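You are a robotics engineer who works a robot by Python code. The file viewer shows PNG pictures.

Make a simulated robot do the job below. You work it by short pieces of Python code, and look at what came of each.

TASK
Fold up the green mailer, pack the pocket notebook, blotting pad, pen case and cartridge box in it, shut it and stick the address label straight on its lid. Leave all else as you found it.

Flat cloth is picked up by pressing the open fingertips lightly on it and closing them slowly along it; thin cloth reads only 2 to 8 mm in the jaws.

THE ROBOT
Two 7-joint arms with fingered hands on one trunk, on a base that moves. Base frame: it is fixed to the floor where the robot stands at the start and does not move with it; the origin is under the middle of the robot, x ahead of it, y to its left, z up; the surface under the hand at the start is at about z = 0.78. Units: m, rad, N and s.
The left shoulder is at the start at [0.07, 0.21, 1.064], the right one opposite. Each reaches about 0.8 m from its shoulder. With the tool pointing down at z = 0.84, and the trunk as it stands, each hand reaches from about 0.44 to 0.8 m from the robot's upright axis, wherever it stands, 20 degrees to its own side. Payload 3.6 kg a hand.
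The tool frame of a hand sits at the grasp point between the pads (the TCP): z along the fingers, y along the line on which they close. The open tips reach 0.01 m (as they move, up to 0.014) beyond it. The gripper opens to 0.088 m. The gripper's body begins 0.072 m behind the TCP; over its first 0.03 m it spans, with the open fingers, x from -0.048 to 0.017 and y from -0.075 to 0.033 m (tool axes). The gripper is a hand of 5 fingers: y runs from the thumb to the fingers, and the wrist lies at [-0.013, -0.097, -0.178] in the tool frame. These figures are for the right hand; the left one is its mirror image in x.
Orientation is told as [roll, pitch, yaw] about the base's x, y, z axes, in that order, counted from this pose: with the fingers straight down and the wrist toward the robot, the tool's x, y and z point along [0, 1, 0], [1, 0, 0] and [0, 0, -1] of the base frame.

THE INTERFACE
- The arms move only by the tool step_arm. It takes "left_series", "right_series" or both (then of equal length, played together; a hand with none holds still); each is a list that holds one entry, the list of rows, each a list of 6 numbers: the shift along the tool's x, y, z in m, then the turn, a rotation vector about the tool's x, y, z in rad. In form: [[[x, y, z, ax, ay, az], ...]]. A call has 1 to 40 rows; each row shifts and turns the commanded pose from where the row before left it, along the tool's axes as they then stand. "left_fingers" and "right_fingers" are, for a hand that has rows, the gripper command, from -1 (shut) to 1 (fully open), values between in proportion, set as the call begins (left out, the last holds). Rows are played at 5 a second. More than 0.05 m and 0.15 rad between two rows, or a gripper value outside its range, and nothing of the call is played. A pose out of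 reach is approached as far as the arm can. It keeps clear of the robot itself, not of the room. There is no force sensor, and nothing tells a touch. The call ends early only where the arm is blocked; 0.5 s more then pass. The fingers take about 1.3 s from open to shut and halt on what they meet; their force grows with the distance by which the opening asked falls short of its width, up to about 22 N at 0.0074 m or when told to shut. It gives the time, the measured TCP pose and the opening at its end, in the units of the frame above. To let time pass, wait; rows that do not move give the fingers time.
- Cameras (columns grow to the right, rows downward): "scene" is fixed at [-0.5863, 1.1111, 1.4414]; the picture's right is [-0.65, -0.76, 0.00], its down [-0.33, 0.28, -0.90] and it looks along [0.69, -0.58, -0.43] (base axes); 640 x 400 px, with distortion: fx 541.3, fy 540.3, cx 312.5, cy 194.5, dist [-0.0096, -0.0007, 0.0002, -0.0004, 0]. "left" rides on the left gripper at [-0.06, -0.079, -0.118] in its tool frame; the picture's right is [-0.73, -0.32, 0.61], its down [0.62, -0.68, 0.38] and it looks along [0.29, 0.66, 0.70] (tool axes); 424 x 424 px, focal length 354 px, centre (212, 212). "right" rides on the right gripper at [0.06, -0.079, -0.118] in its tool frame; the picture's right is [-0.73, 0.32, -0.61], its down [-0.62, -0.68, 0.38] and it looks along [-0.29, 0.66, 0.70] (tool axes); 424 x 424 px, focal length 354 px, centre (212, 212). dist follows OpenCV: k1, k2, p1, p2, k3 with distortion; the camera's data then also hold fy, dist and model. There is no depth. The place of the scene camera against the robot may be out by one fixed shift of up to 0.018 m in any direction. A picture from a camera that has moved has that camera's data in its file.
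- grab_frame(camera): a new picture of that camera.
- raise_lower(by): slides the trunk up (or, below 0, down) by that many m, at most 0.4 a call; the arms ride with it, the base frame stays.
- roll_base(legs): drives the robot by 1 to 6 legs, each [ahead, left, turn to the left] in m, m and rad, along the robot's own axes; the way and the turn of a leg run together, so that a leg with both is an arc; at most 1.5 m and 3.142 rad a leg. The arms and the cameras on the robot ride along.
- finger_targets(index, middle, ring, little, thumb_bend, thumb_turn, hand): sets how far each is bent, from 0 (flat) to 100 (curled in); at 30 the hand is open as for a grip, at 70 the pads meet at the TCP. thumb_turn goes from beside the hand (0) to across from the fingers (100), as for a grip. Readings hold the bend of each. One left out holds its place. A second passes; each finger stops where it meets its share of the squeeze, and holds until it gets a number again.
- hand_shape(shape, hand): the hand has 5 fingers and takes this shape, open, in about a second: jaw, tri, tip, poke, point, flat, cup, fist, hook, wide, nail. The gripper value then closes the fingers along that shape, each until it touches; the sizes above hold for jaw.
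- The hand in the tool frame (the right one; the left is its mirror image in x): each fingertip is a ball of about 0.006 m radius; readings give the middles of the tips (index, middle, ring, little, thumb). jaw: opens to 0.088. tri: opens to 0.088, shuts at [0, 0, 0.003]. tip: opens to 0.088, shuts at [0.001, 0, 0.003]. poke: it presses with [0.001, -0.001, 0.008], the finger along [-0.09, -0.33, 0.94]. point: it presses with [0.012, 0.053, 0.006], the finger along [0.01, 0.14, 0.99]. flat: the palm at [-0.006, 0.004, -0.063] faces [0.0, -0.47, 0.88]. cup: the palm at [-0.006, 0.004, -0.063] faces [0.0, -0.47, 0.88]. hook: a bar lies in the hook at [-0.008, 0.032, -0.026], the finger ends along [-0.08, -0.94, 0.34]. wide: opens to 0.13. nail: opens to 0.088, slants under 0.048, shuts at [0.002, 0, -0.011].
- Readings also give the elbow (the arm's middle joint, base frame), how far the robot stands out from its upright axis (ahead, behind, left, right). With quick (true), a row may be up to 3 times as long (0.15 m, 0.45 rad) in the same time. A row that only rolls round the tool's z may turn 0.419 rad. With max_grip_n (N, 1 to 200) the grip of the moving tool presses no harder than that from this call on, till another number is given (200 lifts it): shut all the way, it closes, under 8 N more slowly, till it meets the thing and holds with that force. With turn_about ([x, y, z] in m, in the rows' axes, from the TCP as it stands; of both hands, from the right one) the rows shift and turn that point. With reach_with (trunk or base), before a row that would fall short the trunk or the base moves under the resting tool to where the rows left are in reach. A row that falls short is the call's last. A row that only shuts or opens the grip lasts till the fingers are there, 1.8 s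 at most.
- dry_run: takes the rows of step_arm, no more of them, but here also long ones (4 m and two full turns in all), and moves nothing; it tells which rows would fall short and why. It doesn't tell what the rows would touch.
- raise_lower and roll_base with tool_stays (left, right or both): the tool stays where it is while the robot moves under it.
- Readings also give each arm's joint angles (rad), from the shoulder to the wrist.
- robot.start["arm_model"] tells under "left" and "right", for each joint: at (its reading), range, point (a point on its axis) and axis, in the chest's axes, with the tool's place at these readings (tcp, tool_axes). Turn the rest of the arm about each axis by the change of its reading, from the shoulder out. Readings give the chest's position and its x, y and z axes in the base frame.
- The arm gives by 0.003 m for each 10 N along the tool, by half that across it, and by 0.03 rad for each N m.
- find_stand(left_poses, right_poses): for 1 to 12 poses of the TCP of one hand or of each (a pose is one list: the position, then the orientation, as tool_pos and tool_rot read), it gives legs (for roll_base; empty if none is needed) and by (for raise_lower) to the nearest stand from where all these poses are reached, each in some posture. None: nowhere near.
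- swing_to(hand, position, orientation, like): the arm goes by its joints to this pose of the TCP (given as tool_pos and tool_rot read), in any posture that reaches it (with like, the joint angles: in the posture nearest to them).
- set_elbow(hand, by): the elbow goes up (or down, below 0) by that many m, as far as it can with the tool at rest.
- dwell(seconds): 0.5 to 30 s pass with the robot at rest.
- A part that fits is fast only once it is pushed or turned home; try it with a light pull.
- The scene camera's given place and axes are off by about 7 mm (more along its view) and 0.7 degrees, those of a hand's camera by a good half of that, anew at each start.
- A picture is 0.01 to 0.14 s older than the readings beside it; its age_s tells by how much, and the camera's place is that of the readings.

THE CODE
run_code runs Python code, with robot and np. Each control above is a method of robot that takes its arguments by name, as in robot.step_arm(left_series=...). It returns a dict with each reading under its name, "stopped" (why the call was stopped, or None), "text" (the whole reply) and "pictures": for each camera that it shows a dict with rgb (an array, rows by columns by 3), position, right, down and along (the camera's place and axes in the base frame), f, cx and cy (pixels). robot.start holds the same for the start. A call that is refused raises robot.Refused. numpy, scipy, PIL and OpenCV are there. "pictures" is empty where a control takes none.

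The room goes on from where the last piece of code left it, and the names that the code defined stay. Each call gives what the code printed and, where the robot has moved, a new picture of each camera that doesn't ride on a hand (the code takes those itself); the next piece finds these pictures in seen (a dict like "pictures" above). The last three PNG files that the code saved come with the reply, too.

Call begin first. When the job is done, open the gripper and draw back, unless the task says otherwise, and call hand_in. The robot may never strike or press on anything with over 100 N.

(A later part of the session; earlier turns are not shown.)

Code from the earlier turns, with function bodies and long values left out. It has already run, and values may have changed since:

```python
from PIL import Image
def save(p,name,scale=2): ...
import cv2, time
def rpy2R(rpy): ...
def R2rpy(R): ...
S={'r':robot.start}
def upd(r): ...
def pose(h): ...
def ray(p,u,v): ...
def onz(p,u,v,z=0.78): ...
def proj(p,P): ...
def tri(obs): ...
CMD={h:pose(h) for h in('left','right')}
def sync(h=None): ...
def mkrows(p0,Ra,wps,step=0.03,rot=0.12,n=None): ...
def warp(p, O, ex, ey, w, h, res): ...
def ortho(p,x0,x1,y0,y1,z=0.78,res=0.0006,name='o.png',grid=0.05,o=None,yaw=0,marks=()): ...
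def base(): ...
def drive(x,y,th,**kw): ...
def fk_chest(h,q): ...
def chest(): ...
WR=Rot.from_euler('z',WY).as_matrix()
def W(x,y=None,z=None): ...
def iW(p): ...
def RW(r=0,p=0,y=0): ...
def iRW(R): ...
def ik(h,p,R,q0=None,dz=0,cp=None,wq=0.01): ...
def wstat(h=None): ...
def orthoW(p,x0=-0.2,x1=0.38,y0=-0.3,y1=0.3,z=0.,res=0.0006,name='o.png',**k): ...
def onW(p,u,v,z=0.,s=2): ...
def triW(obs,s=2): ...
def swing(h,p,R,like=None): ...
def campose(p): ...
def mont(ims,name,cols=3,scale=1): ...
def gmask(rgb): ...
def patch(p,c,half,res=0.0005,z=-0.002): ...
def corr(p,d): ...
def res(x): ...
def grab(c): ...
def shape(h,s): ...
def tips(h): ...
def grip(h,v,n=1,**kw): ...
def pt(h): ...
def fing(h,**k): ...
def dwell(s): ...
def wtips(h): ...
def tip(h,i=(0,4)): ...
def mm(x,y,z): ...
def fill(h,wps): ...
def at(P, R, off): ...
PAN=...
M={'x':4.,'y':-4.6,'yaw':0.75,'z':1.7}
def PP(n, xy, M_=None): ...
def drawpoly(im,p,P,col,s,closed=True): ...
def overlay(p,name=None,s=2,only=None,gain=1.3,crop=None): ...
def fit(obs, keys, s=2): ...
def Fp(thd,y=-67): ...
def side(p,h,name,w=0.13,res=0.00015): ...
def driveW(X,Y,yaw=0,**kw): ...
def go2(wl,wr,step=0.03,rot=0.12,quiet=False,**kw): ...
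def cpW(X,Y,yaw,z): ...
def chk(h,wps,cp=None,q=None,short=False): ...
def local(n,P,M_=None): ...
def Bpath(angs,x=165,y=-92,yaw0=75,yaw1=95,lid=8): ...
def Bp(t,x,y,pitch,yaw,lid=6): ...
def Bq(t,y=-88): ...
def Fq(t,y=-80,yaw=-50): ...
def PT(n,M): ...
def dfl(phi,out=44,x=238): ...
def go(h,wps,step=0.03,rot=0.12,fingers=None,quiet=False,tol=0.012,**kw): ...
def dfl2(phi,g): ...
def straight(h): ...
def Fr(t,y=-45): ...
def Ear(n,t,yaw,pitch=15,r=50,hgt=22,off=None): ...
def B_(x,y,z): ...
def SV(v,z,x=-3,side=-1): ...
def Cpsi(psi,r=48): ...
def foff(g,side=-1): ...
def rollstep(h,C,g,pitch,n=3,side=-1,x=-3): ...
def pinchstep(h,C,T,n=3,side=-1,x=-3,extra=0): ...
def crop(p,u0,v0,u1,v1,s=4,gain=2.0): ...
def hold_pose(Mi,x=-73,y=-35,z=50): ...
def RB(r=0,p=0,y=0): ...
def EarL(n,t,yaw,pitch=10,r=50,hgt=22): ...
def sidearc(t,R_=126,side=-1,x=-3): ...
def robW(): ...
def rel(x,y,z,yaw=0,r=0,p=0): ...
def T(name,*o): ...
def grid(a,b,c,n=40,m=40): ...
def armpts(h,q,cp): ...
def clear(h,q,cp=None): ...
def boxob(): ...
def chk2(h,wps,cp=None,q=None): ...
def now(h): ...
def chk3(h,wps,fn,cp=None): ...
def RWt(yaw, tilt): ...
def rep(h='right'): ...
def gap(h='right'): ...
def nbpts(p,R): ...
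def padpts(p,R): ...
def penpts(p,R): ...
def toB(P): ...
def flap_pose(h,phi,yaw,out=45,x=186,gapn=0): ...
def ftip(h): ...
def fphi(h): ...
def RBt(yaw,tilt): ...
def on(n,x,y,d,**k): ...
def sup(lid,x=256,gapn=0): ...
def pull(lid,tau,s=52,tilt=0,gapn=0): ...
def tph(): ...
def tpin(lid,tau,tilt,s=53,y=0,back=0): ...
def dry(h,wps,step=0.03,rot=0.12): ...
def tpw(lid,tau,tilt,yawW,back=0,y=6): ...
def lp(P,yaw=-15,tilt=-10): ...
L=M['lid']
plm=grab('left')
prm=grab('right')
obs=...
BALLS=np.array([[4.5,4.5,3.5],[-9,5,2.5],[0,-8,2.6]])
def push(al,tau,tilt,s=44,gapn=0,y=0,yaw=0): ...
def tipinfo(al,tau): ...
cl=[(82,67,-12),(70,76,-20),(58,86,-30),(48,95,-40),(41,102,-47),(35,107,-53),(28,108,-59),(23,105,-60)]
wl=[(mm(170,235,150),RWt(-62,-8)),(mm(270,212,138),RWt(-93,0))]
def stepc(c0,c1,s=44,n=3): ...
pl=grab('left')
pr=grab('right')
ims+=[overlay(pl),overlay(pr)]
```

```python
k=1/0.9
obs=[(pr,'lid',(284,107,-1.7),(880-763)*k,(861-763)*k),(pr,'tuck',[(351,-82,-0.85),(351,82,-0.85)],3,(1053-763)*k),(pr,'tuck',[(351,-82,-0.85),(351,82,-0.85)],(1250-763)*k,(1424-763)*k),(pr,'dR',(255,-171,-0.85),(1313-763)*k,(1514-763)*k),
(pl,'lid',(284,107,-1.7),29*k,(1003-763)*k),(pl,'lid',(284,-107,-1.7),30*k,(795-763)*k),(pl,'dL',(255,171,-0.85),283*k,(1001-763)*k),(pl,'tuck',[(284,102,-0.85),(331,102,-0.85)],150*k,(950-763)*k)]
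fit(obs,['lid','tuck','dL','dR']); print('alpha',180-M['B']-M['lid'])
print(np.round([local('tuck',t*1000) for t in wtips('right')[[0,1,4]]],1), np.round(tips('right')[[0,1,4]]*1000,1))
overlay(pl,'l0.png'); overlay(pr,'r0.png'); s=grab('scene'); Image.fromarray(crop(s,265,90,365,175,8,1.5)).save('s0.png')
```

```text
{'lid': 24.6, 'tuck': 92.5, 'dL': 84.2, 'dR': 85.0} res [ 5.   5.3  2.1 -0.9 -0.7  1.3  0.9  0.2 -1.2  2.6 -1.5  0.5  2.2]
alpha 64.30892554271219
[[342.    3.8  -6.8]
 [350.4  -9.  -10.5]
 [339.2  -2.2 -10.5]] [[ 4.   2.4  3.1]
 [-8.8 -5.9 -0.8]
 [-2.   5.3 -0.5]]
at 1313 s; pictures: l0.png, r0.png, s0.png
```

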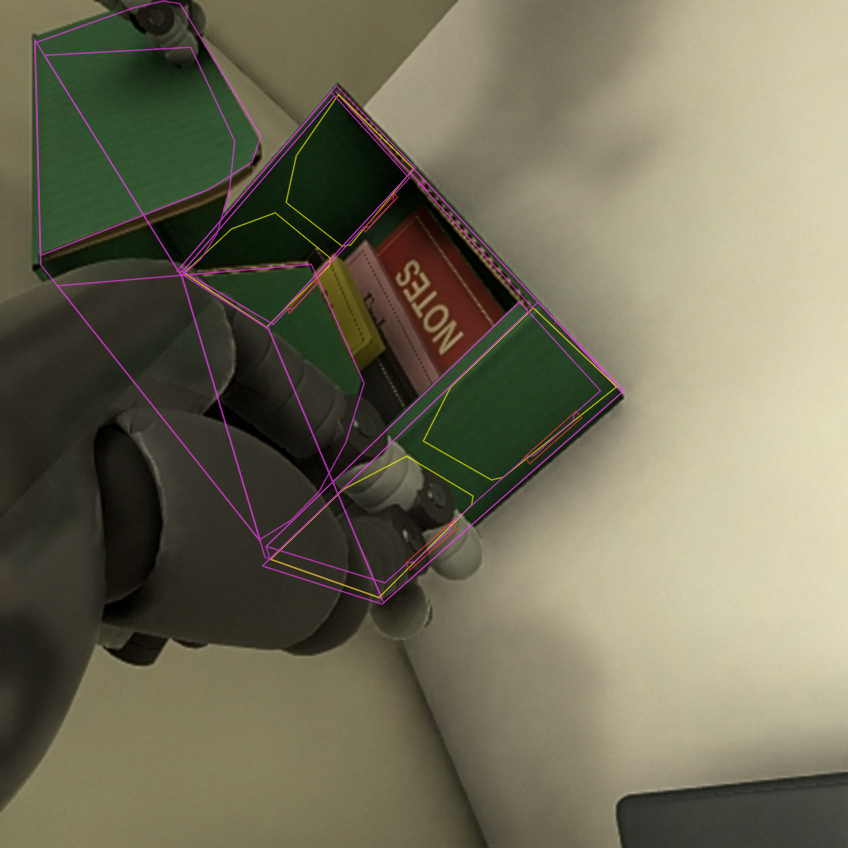

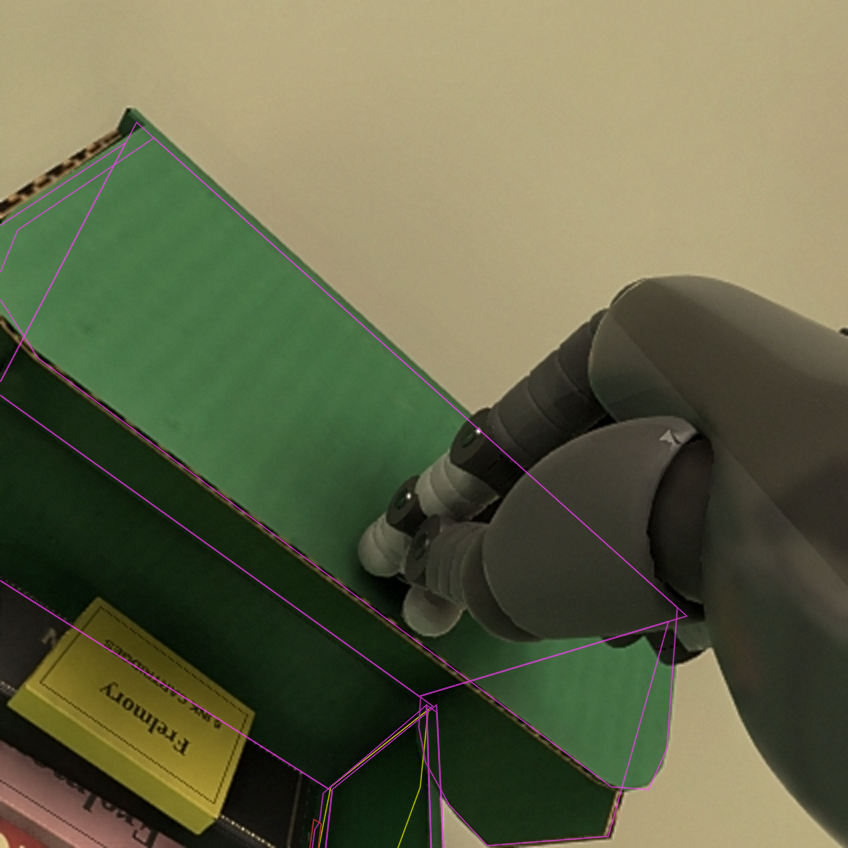

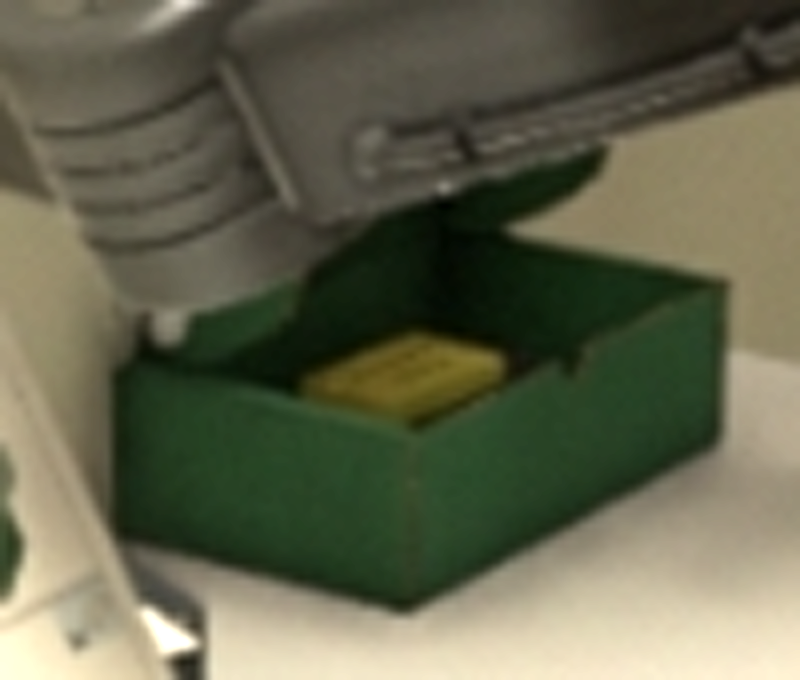

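```python
print(M)
wstat()
pl=grab('left'); pr=grab('right'); ps=grab('scene')
save(pl,'l.png') if False else None
```

```text
{'x': np.float64(295.20228923584654), 'y': np.float64(-1.7269531950464125), 'yaw': np.float64(0.8583181976109714), 'z': 1.7, 'F': np.float64(91.24836374300492), 'B': np.float64(91.0896068683662), 'lid': np.float64(24.601467588921615), 'tuck': np.float64(92.45454229604539), 'eFL': 94, 'eBL': 94, 'dL': np.float64(84.15252421652588), 'oL': 90, 'sL': 90, 'iL': 90, 'eFR': np.float64(95.85613783458898), 'eBR': np.float64(94.61554553579583), 'dR': np.float64(84.9710886993248), 'oR': 90, 'sR': 90, 'iR': 90, 'roll': 0, 'pitch': 0}
left W [270.1 210.7 138.8] [  0.1  -0.1 -93.2] err [ 0.1 -1.3  0.8] [-0.1 -0.1 -0.2] q [1.14, 0.431, -1.183, 1.215, 1.672, -1.232, -1.014] w 0.0
right W [247.6  -2.6 180.1] [ -0.2 -30.1   1. ] err [-0.3 -0.2 -2. ] [-0.1 -0.1  0. ] q [0.634, 0.859, -1.002, 2.175, -0.082, -1.19, 1.23] w 0.0
at 1313 s; pictures: none, as the robot has not moved
```

```python
overlay(pl,'a.png',s=2,only=['lid','tuck','dL','dR','F']); overlay(pr,'b.png',s=2,only=['lid','tuck','dL','dR','F'])
Image.fromarray(cv2.resize(ps['rgb'],None,fx=2,fy=2,interpolation=cv2.INTER_CUBIC)).save('c.png')
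print(PAN.keys()); print(BALLS)
```

```text
dict_keys(['base', 'F', 'B', 'lid', 'tuck', 'eFL', 'eBL', 'dL', 'oL', 'sL', 'iL', 'eFR', 'eBR', 'dR', 'oR', 'sR', 'iR'])
[[ 4.5  4.5  3.5]
 [-9.   5.   2.5]
 [ 0.  -8.   2.6]]
at 1313 s; pictures: a.png, b.png, c.png
```

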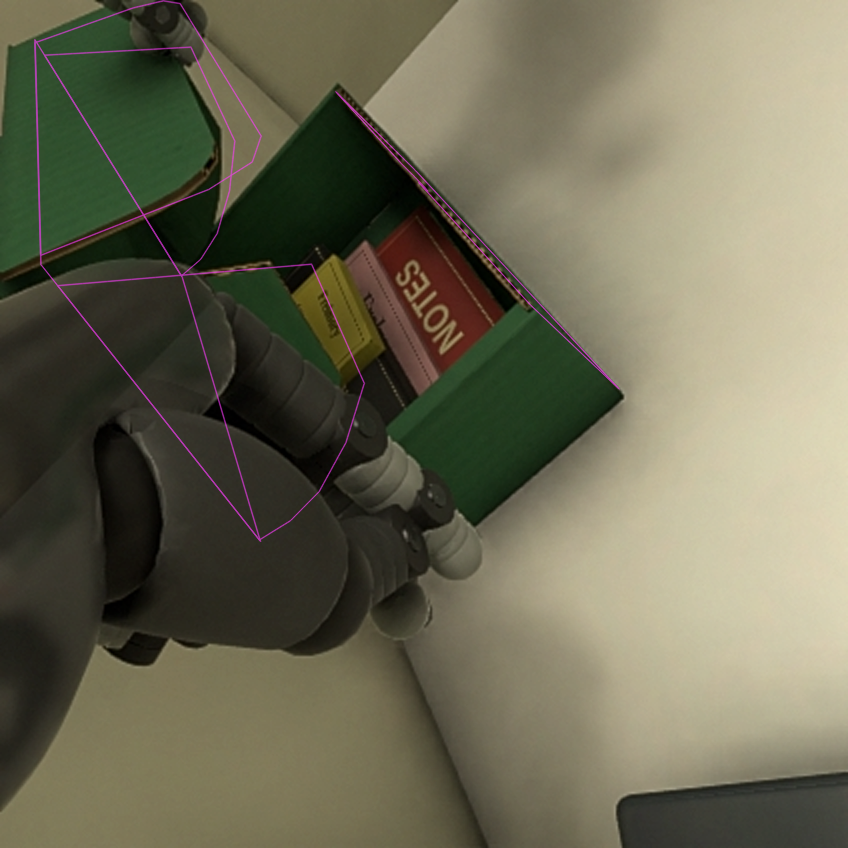

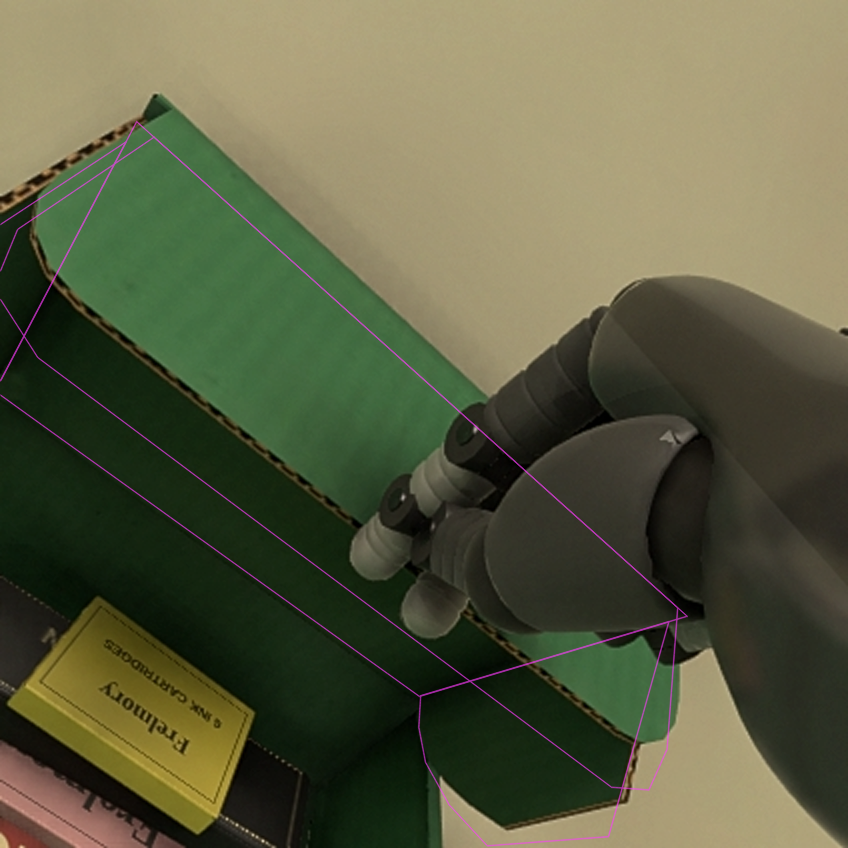

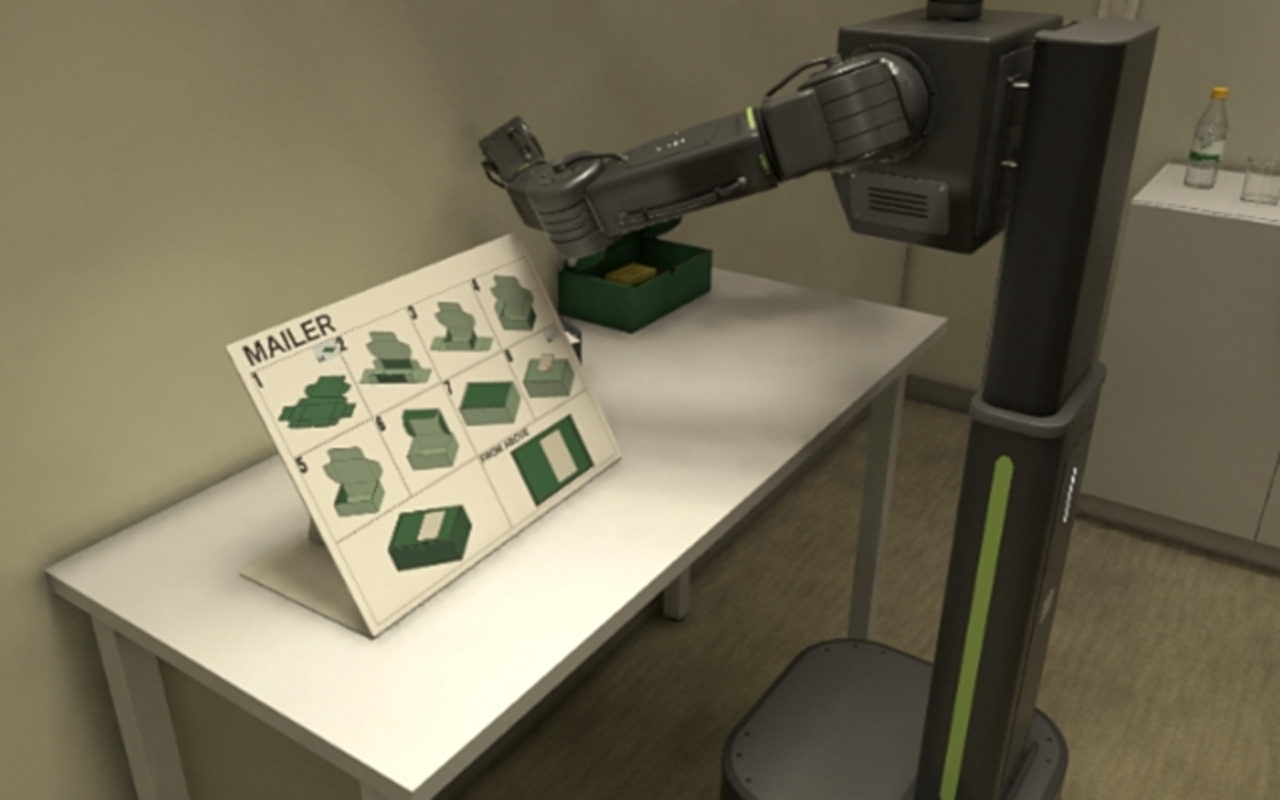

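```python
print(PAN['lid'][3],PAN['tuck'][3],PAN['dL'][3],PAN['dR'][3])
obs=[(pr,'lid',(284,107),158,97),(pr,'tuck',[(351,-50),(351,50)],200,402),(pr,'tuck',[(351,-50),(351,50)],540,668),(pr,'tuck',[(284,-50),(284,50)],330,258)]
fit(obs,['lid','tuck'])
overlay(pl,'a.png',s=2,only=['lid','tuck','dL','dR','F']); overlay(pr,'b.png',s=2,only=['lid','tuck','dL','dR','F'])
print(180-M['B']-M['lid']); print(wtips('right'))
for t in wtips('right'): print(np.round(local('tuck',t),1))
```

```text
[(145, -107), (284, -107), (284, 107), (145, 107)] [(284, -102), (331, -102), (345, -96), (351, -82), (351, 82), (345, 96), (331, 102), (284, 102)] [(146, 107), (150, 122), (160, 138), (180, 156), (204, 171), (255, 171), (277, 107)] [(146, -107), (150, -122), (160, -138), (180, -156), (204, -171), (255, -171), (277, -107)]
{'lid': 19.5, 'tuck': 93.9} res [ 2.7  4.5 -0.3  0.4  0.4]
69.40550749658638
[[ 0.2511  0.0014  0.1786]
 [ 0.2422 -0.0115  0.1779]
 [ 0.218  -0.0242  0.2241]
 [ 0.2149 -0.0343  0.2283]
 [ 0.2519 -0.0045  0.1832]]
[656.9   6.1  55. ]
[657.    6.1  55. ]
[657.    6.1  55. ]
[657.    6.1  54.9]
[656.9   6.1  55. ]
at 1313 s; pictures: a.png, b.png
```

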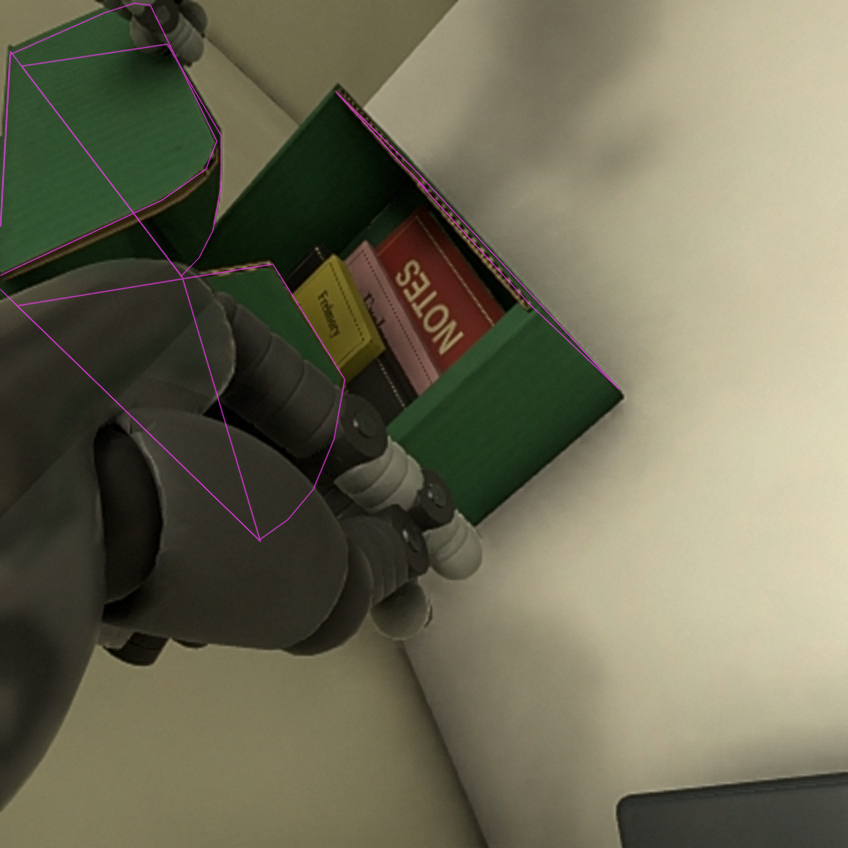

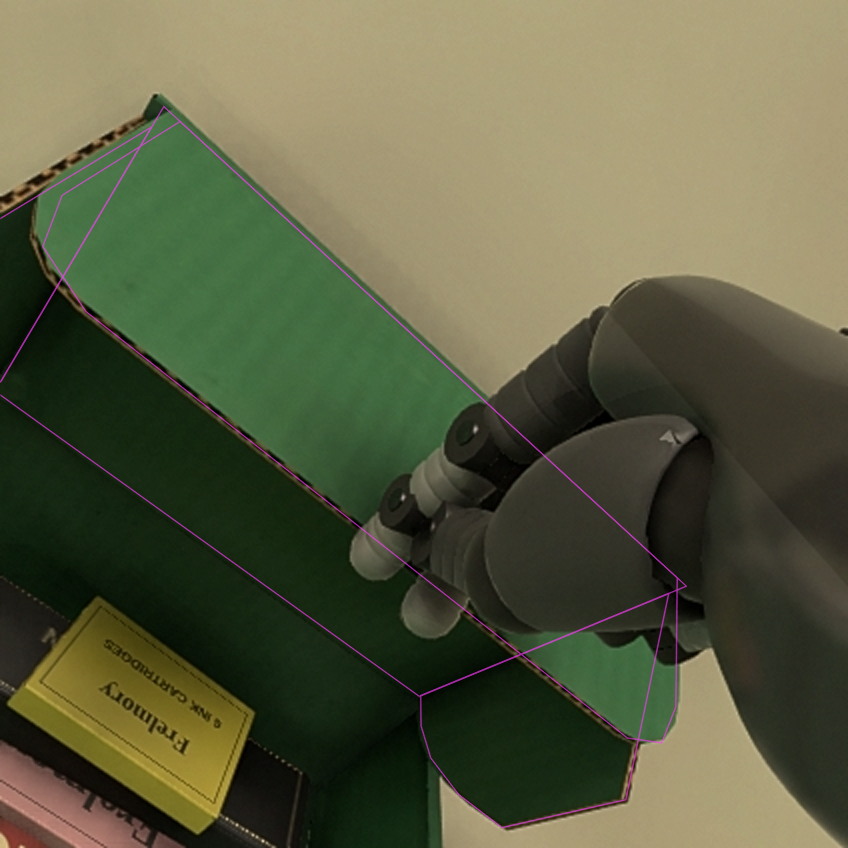

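```python
print(tips('left'))
BL=BALLS*np.array([-1,1,1])
def pushL(s,y,yaw,tilt,gapn=0,al=None,tau=None):
    Mi=dict(M)
    if al is not None: Mi['lid']=180-M['B']-al
    if tau is not None: Mi['tuck']=tau
    R=RWt(yaw,tilt); Rt,tt=PT('tuck',Mi); n=-Rt[:,2]; P=PP('tuck',(284+s,y,-1.7),Mi)
    bw=BL@(WR.T@R).T; d=bw@n; k=d.argmin()
    return (mm(*(P+n*(6.5+gapn)-bw[k])),R)
wl=[(mm(268,205,240),RWt(-80,0)),(mm(272,85,240),RWt(-70,0)),pushL(32,80,-70,0,gapn=15),pushL(32,80,-70,0,gapn=0)]
chk2('left',wl,q=S['r']['left_joint angles'])
dry('left',wl)
print([np.round(local('tuck',t*1000),1) for t in wtips('right')])
```

```text
[[-0.0061 -0.0019  0.002 ]
 [ 0.0077 -0.0077 -0.0023]
 [ 0.0223 -0.0034 -0.0549]
 [ 0.0303 -0.0051 -0.0597]
 [-0.0002  0.0075 -0.0019]]
[268. 205. 240.] [  0.   0. -80.] [ 1.54  0.56 -1.57  1.43  1.92 -1.01 -0.64] 0.000 0.000 m0.41 {'wall': (44, 'kn')}
[272.  85. 240.] [  0.   0. -70.] [ 1.54  0.26 -1.57  1.31  1.67 -0.92 -0.21] 0.000 0.000 m0.49 {'box': (63, 'body')}
[267.  80. 215.] [  0.   0. -70.] [ 1.48  0.25 -1.56  1.32  1.61 -0.9  -0.19] 0.000 0.000 m0.51 {'box': (38, 'body')}
[273.  80. 202.] [  0.   0. -70.] [ 1.45  0.23 -1.55  1.28  1.59 -0.9  -0.23] 0.000 0.000 m0.52 {'wall': (69, 'fore'), 'box': (24, 'body')}
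11
every row is in reach
left fingertips at the last pose, as now bent (base frame): [[0.662, 0.066, 0.98], [0.67, 0.078, 0.984], [0.684, 0.083, 1.037], [0.69, 0.09, 1.041], [0.672, 0.062, 0.984]]
[array([354.7,   3.8,  -3.4]), array([363.3,  -9. ,  -6.5]), array([366.4, -21.3, -58.7]), array([367.6, -31.4, -63.9]), array([352.1,  -2.2,  -7.3])]
at 1313 s; pictures: scene
```

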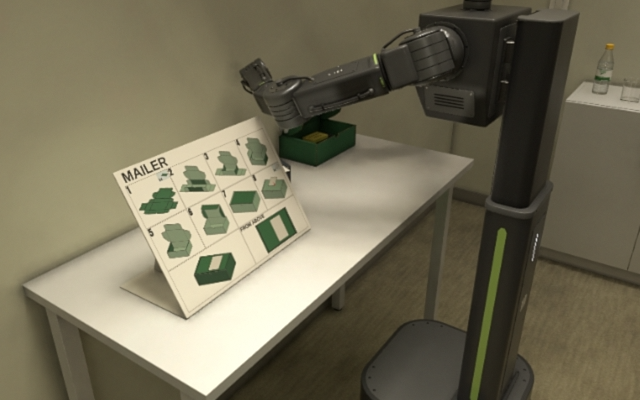

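```python
boxob()
BL=tips('left')[[0,1,4]]*1000
wl=[(mm(268,205,240),RWt(-80,0)),(mm(276,85,240),RWt(-70,0)),pushL(32,78,-70,0,gapn=12)]
go('left',wl,step=0.025)
pl=grab('left'); pr=grab('right')
overlay(pl,'a.png',s=2,only=['lid','tuck','dL','dR','F']); overlay(pr,'b.png',s=2,only=['lid','tuck','dL','dR','F'])
print([np.round(local('tuck',t*1000),1) for t in wtips('left')])
```

```text
left W [272.7  65.  206.5] [  0.2   0.1 -70.3] err [-1.  -1.1 -1.1] [ 0.1 -0.2 -0.3] q [1.307, 0.168, -1.29, 1.251, 1.379, -1.072, -0.229] w 0.0
[array([329.3,  66.9, -20.3]), array([317.3,  76.9, -19.6]), array([281.8,  77.4, -61.3]), array([273.4,  81.6, -62.8]), array([319.8,  59.9, -20.3])]
at 1316 s; pictures: scene, a.png, b.png
```

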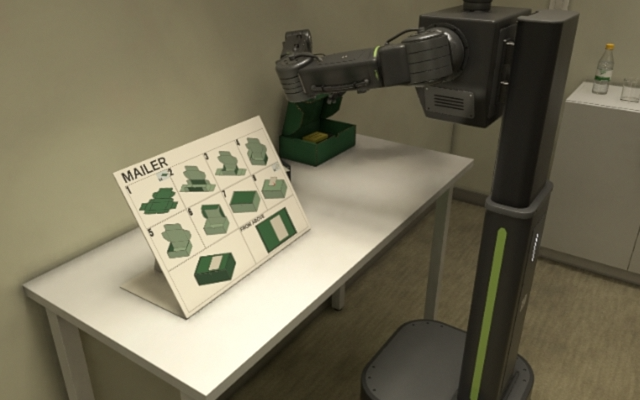

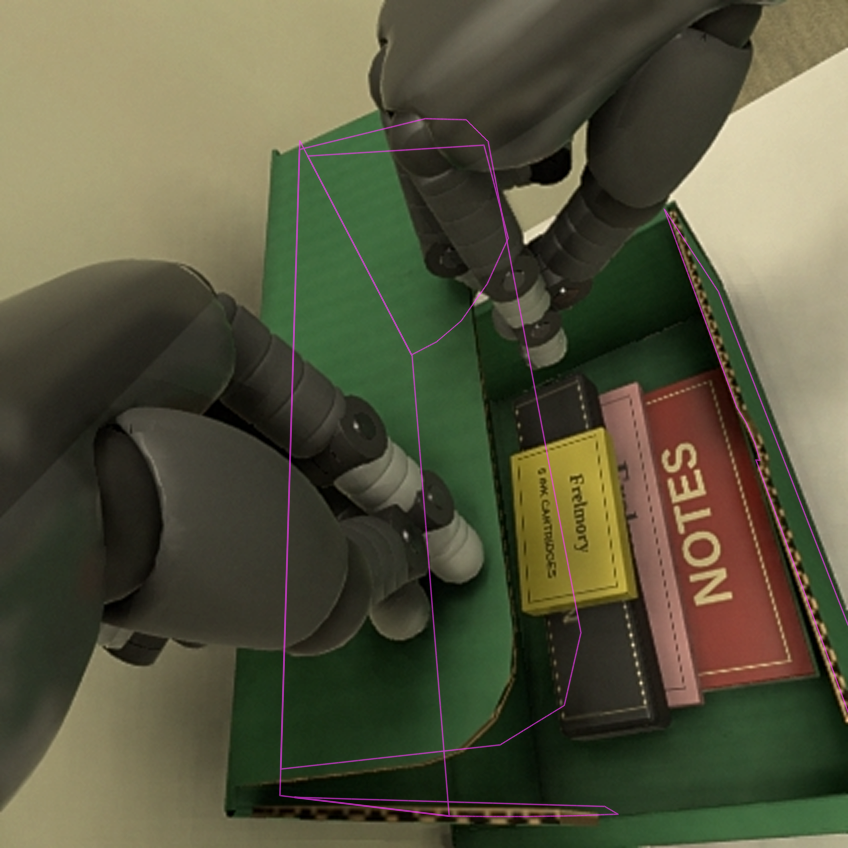

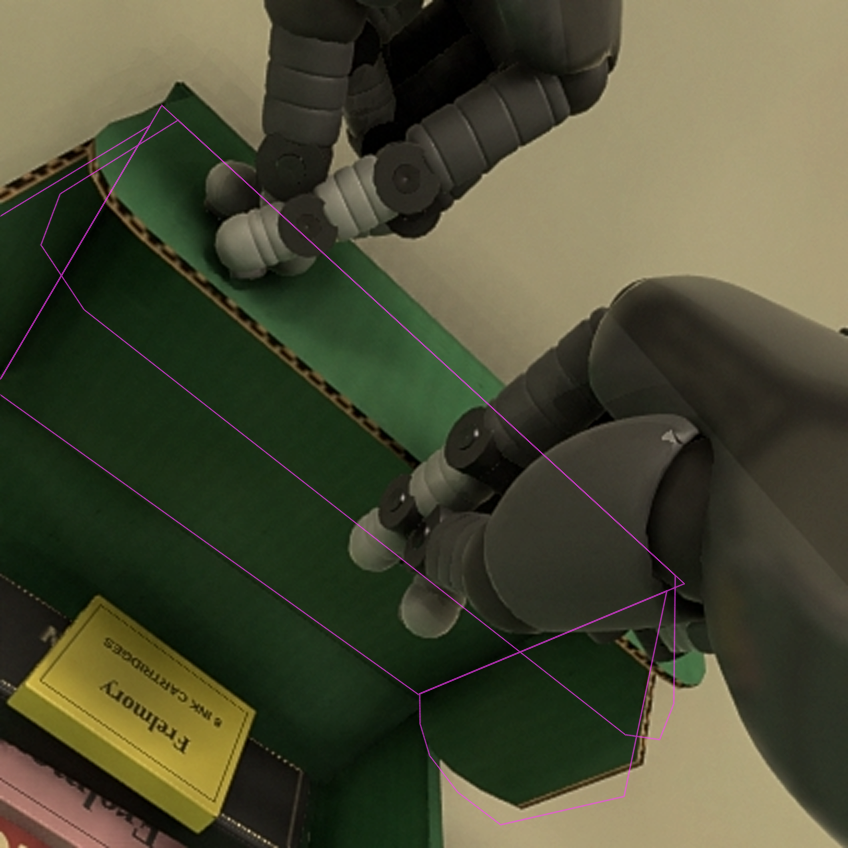

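```python
obs=[(pr,'lid',(284,107),181,84),(pr,'tuck',[(351,-50),(351,50)],230,308),(pr,'tuck',[(351,-50),(351,50)],400,450),(pl,'tuck',[(351,-50),(351,50)],500,500),(pl,'lid',(284,-107),276,151)]
fit(obs,['lid','tuck'])
print(180-M['B']-M['lid'])
print([np.round(local('tuck',t*1000),1) for t in wtips('left')])
overlay(pl,'a.png',s=2,only=['lid','tuck','dL','dR','F']); overlay(pr,'b.png',s=2,only=['lid','tuck','dL','dR','F'])
```

```text
{'lid': 15.1, 'tuck': 85.2} res [-0.1  5.8 -0.2  0.4 -0.6 -1.3 -0.8]
73.7732195188359
[array([343.2,  66.9,  -8.3]), array([331.4,  76.9, -10.3]), array([306.2,  77.4, -58.9]), array([298.4,  81.6, -62.3]), array([334. ,  59.9, -10.4])]
at 1316 s; pictures: a.png, b.png
```

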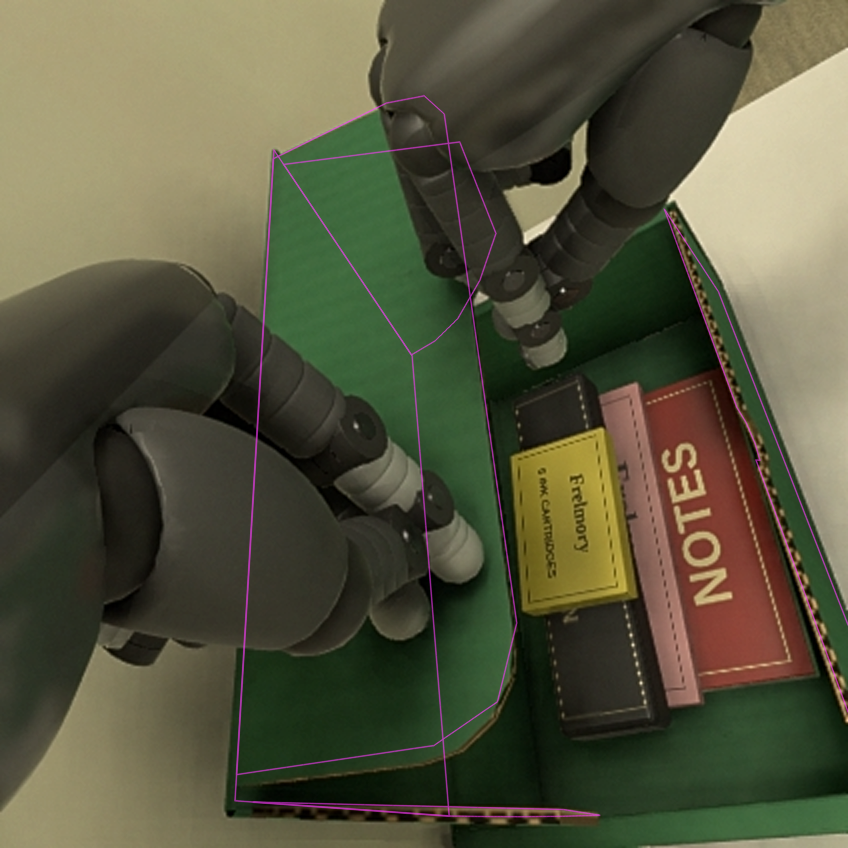

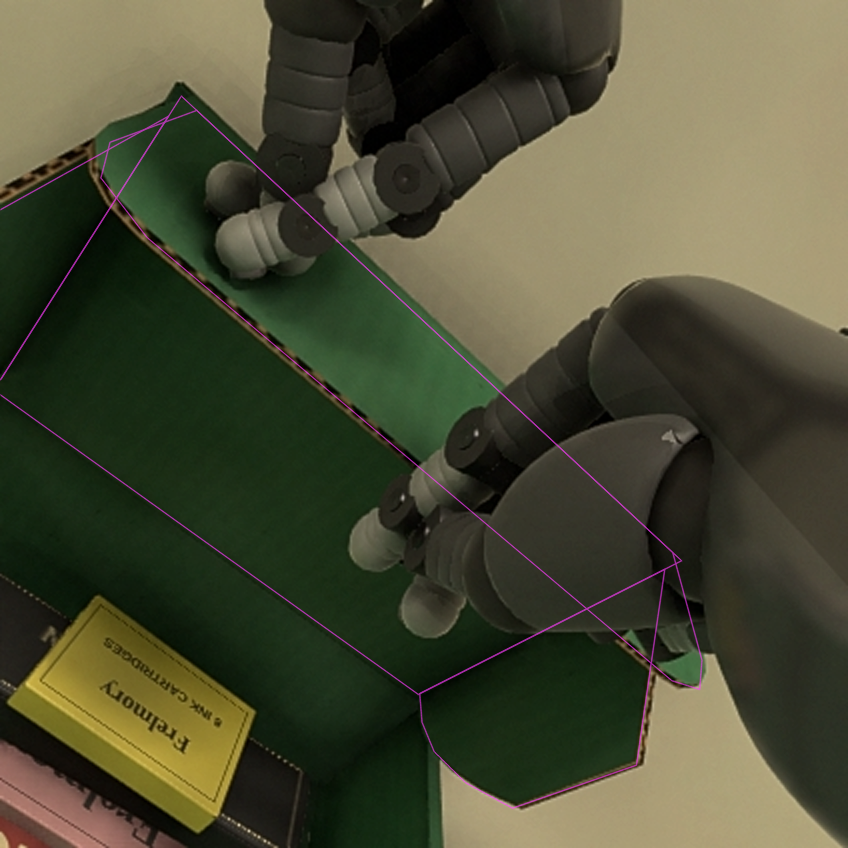

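```python
p,R=CMD['left']; P=iW(p)*1000
go('left',[(mm(*(P+[9,6,0.5])),R)],step=0.005)
p,R=CMD['right']; P=iW(p)*1000
go('right',[(mm(*(P+[-25,-12,2])),R),(mm(215,-45,245),RBt(0,-15))],step=0.02)
shape('right','jaw')
fing('right',index=34,middle=34,ring=34,little=30,thumb_bend=66,thumb_turn=100)
print(np.round(tips('right')*1000,1))
pl=grab('left'); pr=grab('right')
overlay(pl,'a.png',s=2,only=['lid','tuck','dL','dR','F']); overlay(pr,'b.png',s=2,only=['lid','tuck','dL','dR','F'])
```

```text
left W [283.6  71.4 208.9] [  0.2   0.1 -70.3] err [ 0.9 -0.8  0.8] [ 0.1 -0.2 -0.3] q [1.312, 0.169, -1.276, 1.215, 1.401, -1.079, -0.271] w 0.0
right W [215.2 -43.8 243.8] [  0.1 -15.2   0.9] err [ 0.2  1.2 -1.2] [ 0.1 -0.2  0. ] q [0.853, 1.033, -0.906, 2.299, 0.517, -1.367, 1.086] w 0.0
[[  4.6  46.4   3.1]
 [ -9.2  46.1   3.2]
 [-22.8  45.4   0.6]
 [-36.5  46.4 -16.3]
 [  0.3 -10.1   2.2]]
at 1324 s; pictures: scene, a.png, b.png
```

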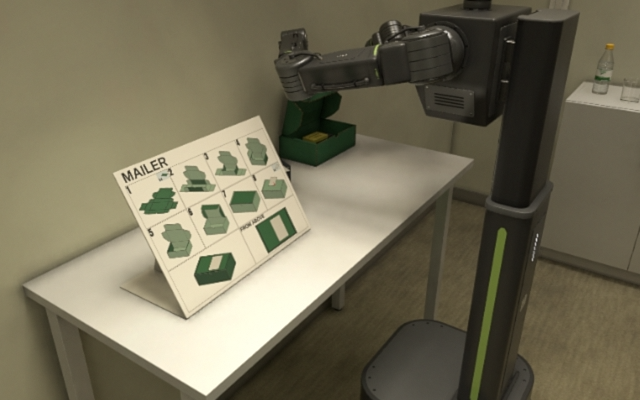

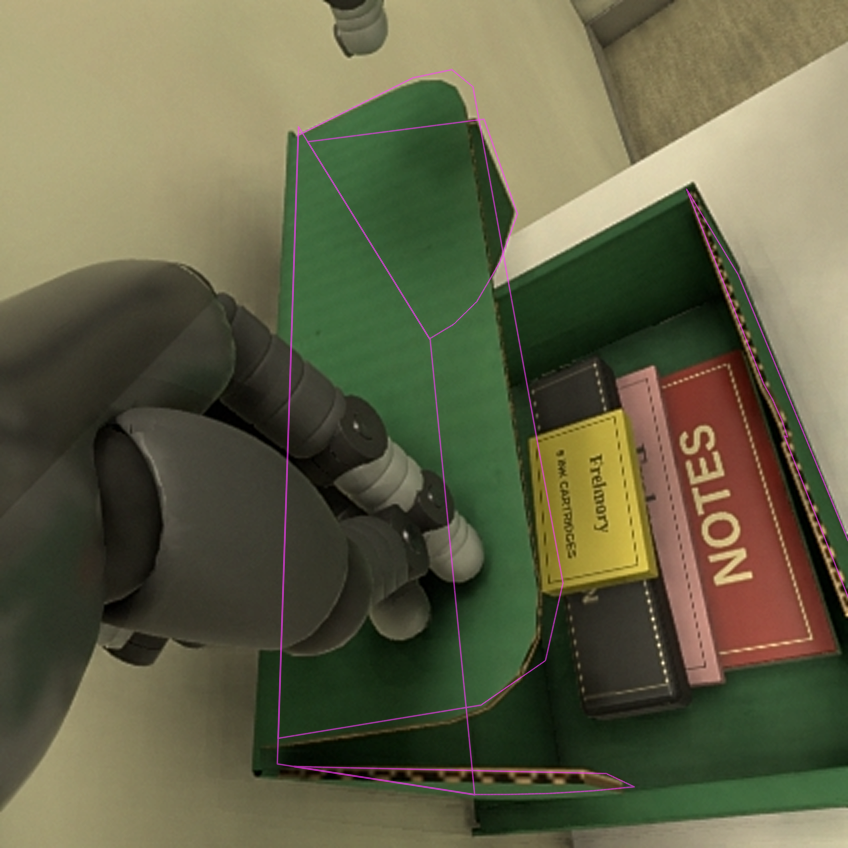

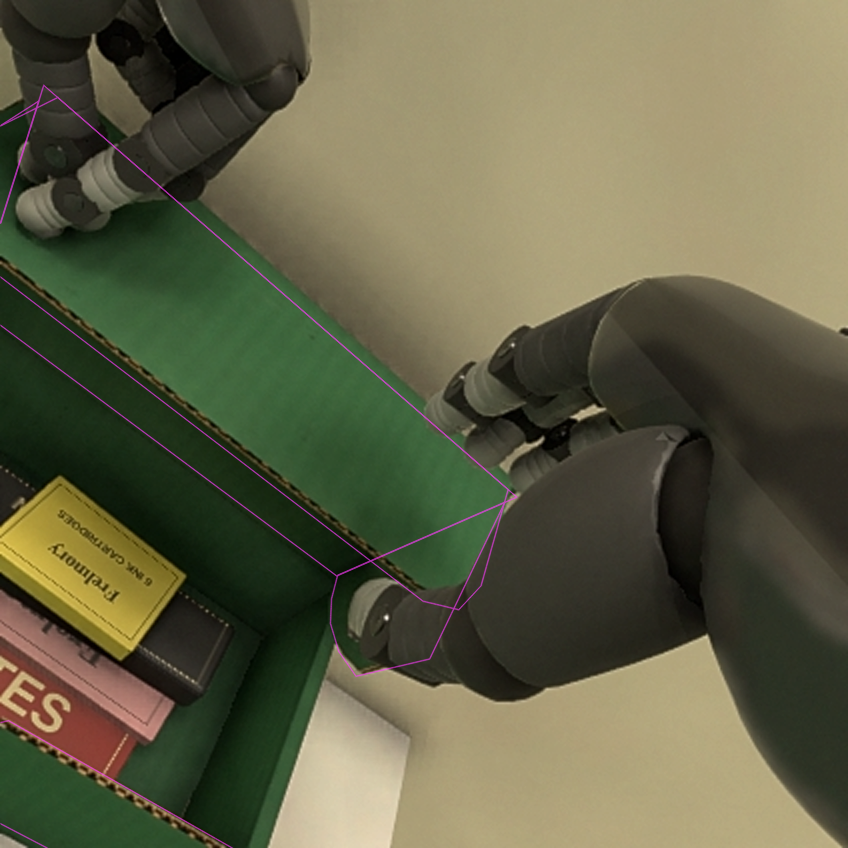

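```python
obs=[(pr,'tuck',[(351,-50),(351,50)],130,362),(pr,'tuck',[(351,-50),(351,50)],330,517),(pl,'tuck',[(351,-50),(351,50)],518,420),(pl,'lid',(284,-107),292,133),(pl,'lid',(284,107),259,772),(pr,'tuck',[(284,-50),(284,50)],330,320)]
fit(obs,['lid','tuck'])
print('alpha',180-M['B']-M['lid'])
print([np.round(local('tuck',t*1000),1) for t in wtips('left')])
TH0=tips('right')[4]*1000; FG0=tips('right')[[0,1]].mean(0)*1000
from scipy.optimize import brentq
def wedge(al,tau,a=22,y=-45,TH=None,FG=None,gl=0,gt=0,ret=False):
    TH=TH0 if TH is None else TH; FG=FG0 if FG is None else FG
    Mi={**M,'lid':180-M['B']-al,'tuck':tau}
    D=np.linalg.norm((FG-TH)[1:])
    Fp=PP('lid',(284-a,y,-7.7-gl),Mi)
    s=brentq(lambda s:np.linalg.norm(PP('tuck',(284+s,y,-7.7-gt),Mi)-Fp)-D,15,90)
    Tp=PP('tuck',(284+s,y,-7.7-gt),Mi)
    v=toB(Fp)-toB(Tp); el=np.degrees(np.arctan2(v[2],v[0])); e0=np.degrees(np.arctan2(-(FG-TH)[2],(FG-TH)[1]))
    tilt=-(el-e0)
    R=RBt(0,tilt)
    if ret: print('al',al,'tau',tau,'s %.1f tilt %.1f'%(s,tilt),'thumb',np.round(toB(Tp)),'finger',np.round(toB(Fp)),'tip',tipinfo(al,tau))
    return at(Tp,R,TH)
ws=[wedge(al,tau,a=a,ret=True) for al,tau,a in [(77,85,14),(74,100,22),(60,100,22),(48,103,22),(38,107,22),(28,107,22),(22,104,22)]]
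chk2('right',ws,q=S['r']['right_joint angles'])
print(toB(iW(ws[2][0]+ws[2][1]@FG0/1000)*1000))
```

```text
{'lid': 13.4, 'tuck': 87.9} res [ 0.3  0.2 -1.1 -1.9 -1.3  0.5 -3.1  1.3]
alpha 75.4807296769598
[array([335.9,  73.2,  -8.7]), array([324.1,  83.1, -10.5]), array([298.1,  83.6, -58.7]), array([290.2,  87.8, -62. ]), array([326.7,  66.2, -10.7])]
al 77 tau 85 s 43.4 tilt 12.9 thumb [ -5. -45. 212.] finger [ 50. -45. 198.] tip [-27.2   0.  202.5]
al 74 tau 100 s 43.5 tilt 6.0 thumb [-10. -45. 196.] finger [ 46. -45. 189.] tip [-28.7   0.  180.5]
al 60 tau 100 s 43.5 tilt -8.0 thumb [-37. -45. 173.] finger [ 19. -45. 180.] tip [-51.3  -0.  153.3]
al 48 tau 103 s 44.6 tilt -22.8 thumb [-54. -45. 146.] finger [ -2. -45. 167.] tip [-62.2   0.  124.1]
al 38 tau 107 s 46.1 tilt -36.6 thumb [-63. -45. 120.] finger [-17. -45. 153.] tip [-64.5   0.   98.3]
al 28 tau 107 s 46.1 tilt -46.6 thumb [-68. -45.  96.] finger [-29. -45. 136.] tip [-66.6  -0.   74.5]
al 22 tau 104 s 45.0 tilt -49.7 thumb [-72. -45.  83.] finger [-35. -45. 126.] tip [-69.3  -0.   60.6]
[301. -47. 212.] [ 0. 13.  1.] [ 1.74  0.74 -1.9   1.54  1.38 -1.07  0.87] 0.000 0.000 m0.34 {'box': (54, 'kn')}
[296. -47. 197.] [0. 6. 1.] [ 1.64  0.81 -1.82  1.67  1.14 -1.04  1.01] 0.000 0.000 m0.37 {'box': (41, 'kn')}
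[268. -47. 177.] [-0. -8.  1.] [ 1.39  0.97 -1.65  1.96  0.63 -1.05  1.27] 0.000 0.000 m0.36 {'box': (36, 'kn')}
[250. -48. 152.] [ -0. -23.   1.] [ 0.73  0.99 -1.11  2.09  0.09 -1.06  1.27] 0.000 0.000 m0.35 {'box': (30, 'kn')}
[240. -48. 128.] [ -0. -37.   1.] [ 0.21  0.83 -0.71  2.07 -0.4  -0.87  1.25] 0.000 0.000 m0.44 {'box': (27, 'kn')}
[233. -48. 105.] [ -0. -47.   1.] [-0.06  0.61 -0.47  1.97 -0.81 -0.6   1.34] 0.000 0.000 m0.54 {'box': (42, 'kn')}
[229. -48.  92.] [ -0. -50.   1.] [-0.14  0.49 -0.37  1.92 -1.01 -0.47  1.42] 0.000 0.000 m0.60 {'box': (53, 'kn')}
[ 18.7802 -47.6    179.8618]
at 1324 s; pictures: none, as the robot has not moved
```

```python
w0=wedge(75.5,88,a=14,gl=2.5,ret=True)
up=lambda w,dz:(w[0]+np.array([0,0,dz/1000]),w[1])
go('right',[up(w0,35),up(w0,12)],step=0.015,rot=0.1)
pl=grab('left'); pr=grab('right')
overlay(pl,'a.png',s=2,only=['lid','tuck','dL','dR','F']); overlay(pr,'b.png',s=2,only=['lid','tuck','dL','dR','F'])
print([np.round(local('lid',t*1000),1) for t in wtips('right')])
```

```text
al 75.5 tau 88 s 41.5 tilt 8.8 thumb [ -6. -45. 208.] finger [ 49. -45. 198.] tip [-30.    0.  196.4]
right W [300.3 -44.6 217.9] [-0.1  8.7  1. ] err [ 0.5  2.4 -2.5] [-0.1 -0.1  0.2] q [1.417, 0.803, -1.415, 1.634, 1.098, -1.279, 0.846] w 0.0418
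[array([279.3, -37.6, -12.1]), array([279.1, -52. , -13. ]), array([281.8, -65.6, -13.5]), array([297. , -79.3, -21.1]), array([302.2, -42.7,  38.3])]
at 1326 s; pictures: scene, a.png, b.png
```

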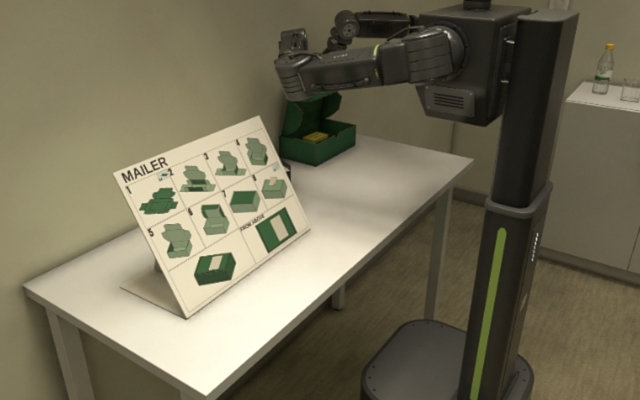

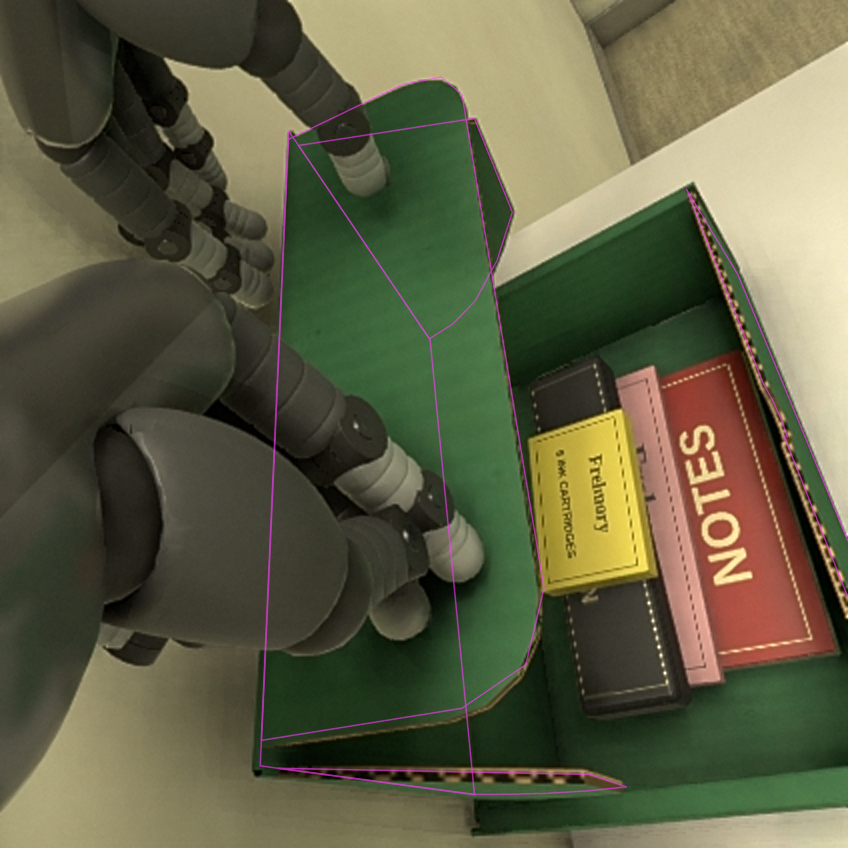

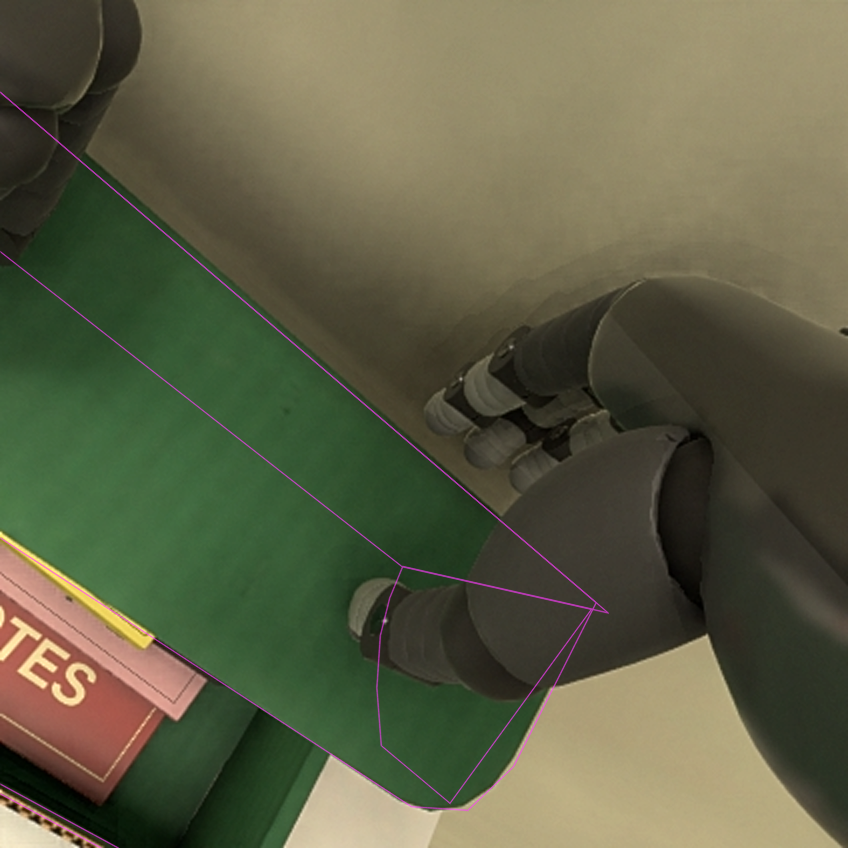

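```python
go('right',[w0,wedge(75,95,a=20,gl=1),wedge(71,98,a=22)],step=0.005,rot=0.04)
M.update(lid=180-M['B']-71,tuck=98)
print(np.round(tips('right')*1000,1))
pl=grab('left'); overlay(pl,'a.png',s=2,only=['lid','tuck','dL','dR','F'])
go('left',[(mm(280,80,240),RWt(-70,0)),(mm(268,205,240),RWt(-80,0)),(mm(268,215,175),RWt(-90,0))],step=0.025)
pl=grab('left'); pr=grab('right')
overlay(pl,'b.png',s=2,only=['lid','tuck','dL','dR','F']); overlay(pr,'c.png',s=2,only=['lid','tuck','dL','dR','F'])
print([np.round(local('lid',t*1000),1) for t in wtips('right')])
```

```text
right W [289.9 -46.6 193.3] [-0.1  5.   0.9] err [ 0.   0.5 -1.6] [-0.1  0.1  0. ] q [1.401, 0.859, -1.503, 1.73, 1.0, -1.178, 0.953] w 0.0371
[[  6.2  43.    4. ]
 [ -9.8  43.8   3.9]
 [-22.8  45.4   0.6]
 [-36.5  46.4 -16.3]
 [  2.1  -9.3   3.3]]
left W [267.3 215.6 172.6] [ -0.1  -0.1 -90. ] err [-0.7  0.6 -2.4] [-0.1  0.1 -0. ] q [1.197, 0.485, -1.189, 1.311, 1.688, -1.237, -0.888] w 0.0
[array([261. , -39.9,  -7.4]), array([261.3, -54. ,  -8.1]), array([263.7, -67.5,  -8. ]), array([278.7, -81.1, -15.8]), array([287.1, -44.7,  45.1])]
at 1332 s; pictures: scene, a.png, b.png, c.png
```

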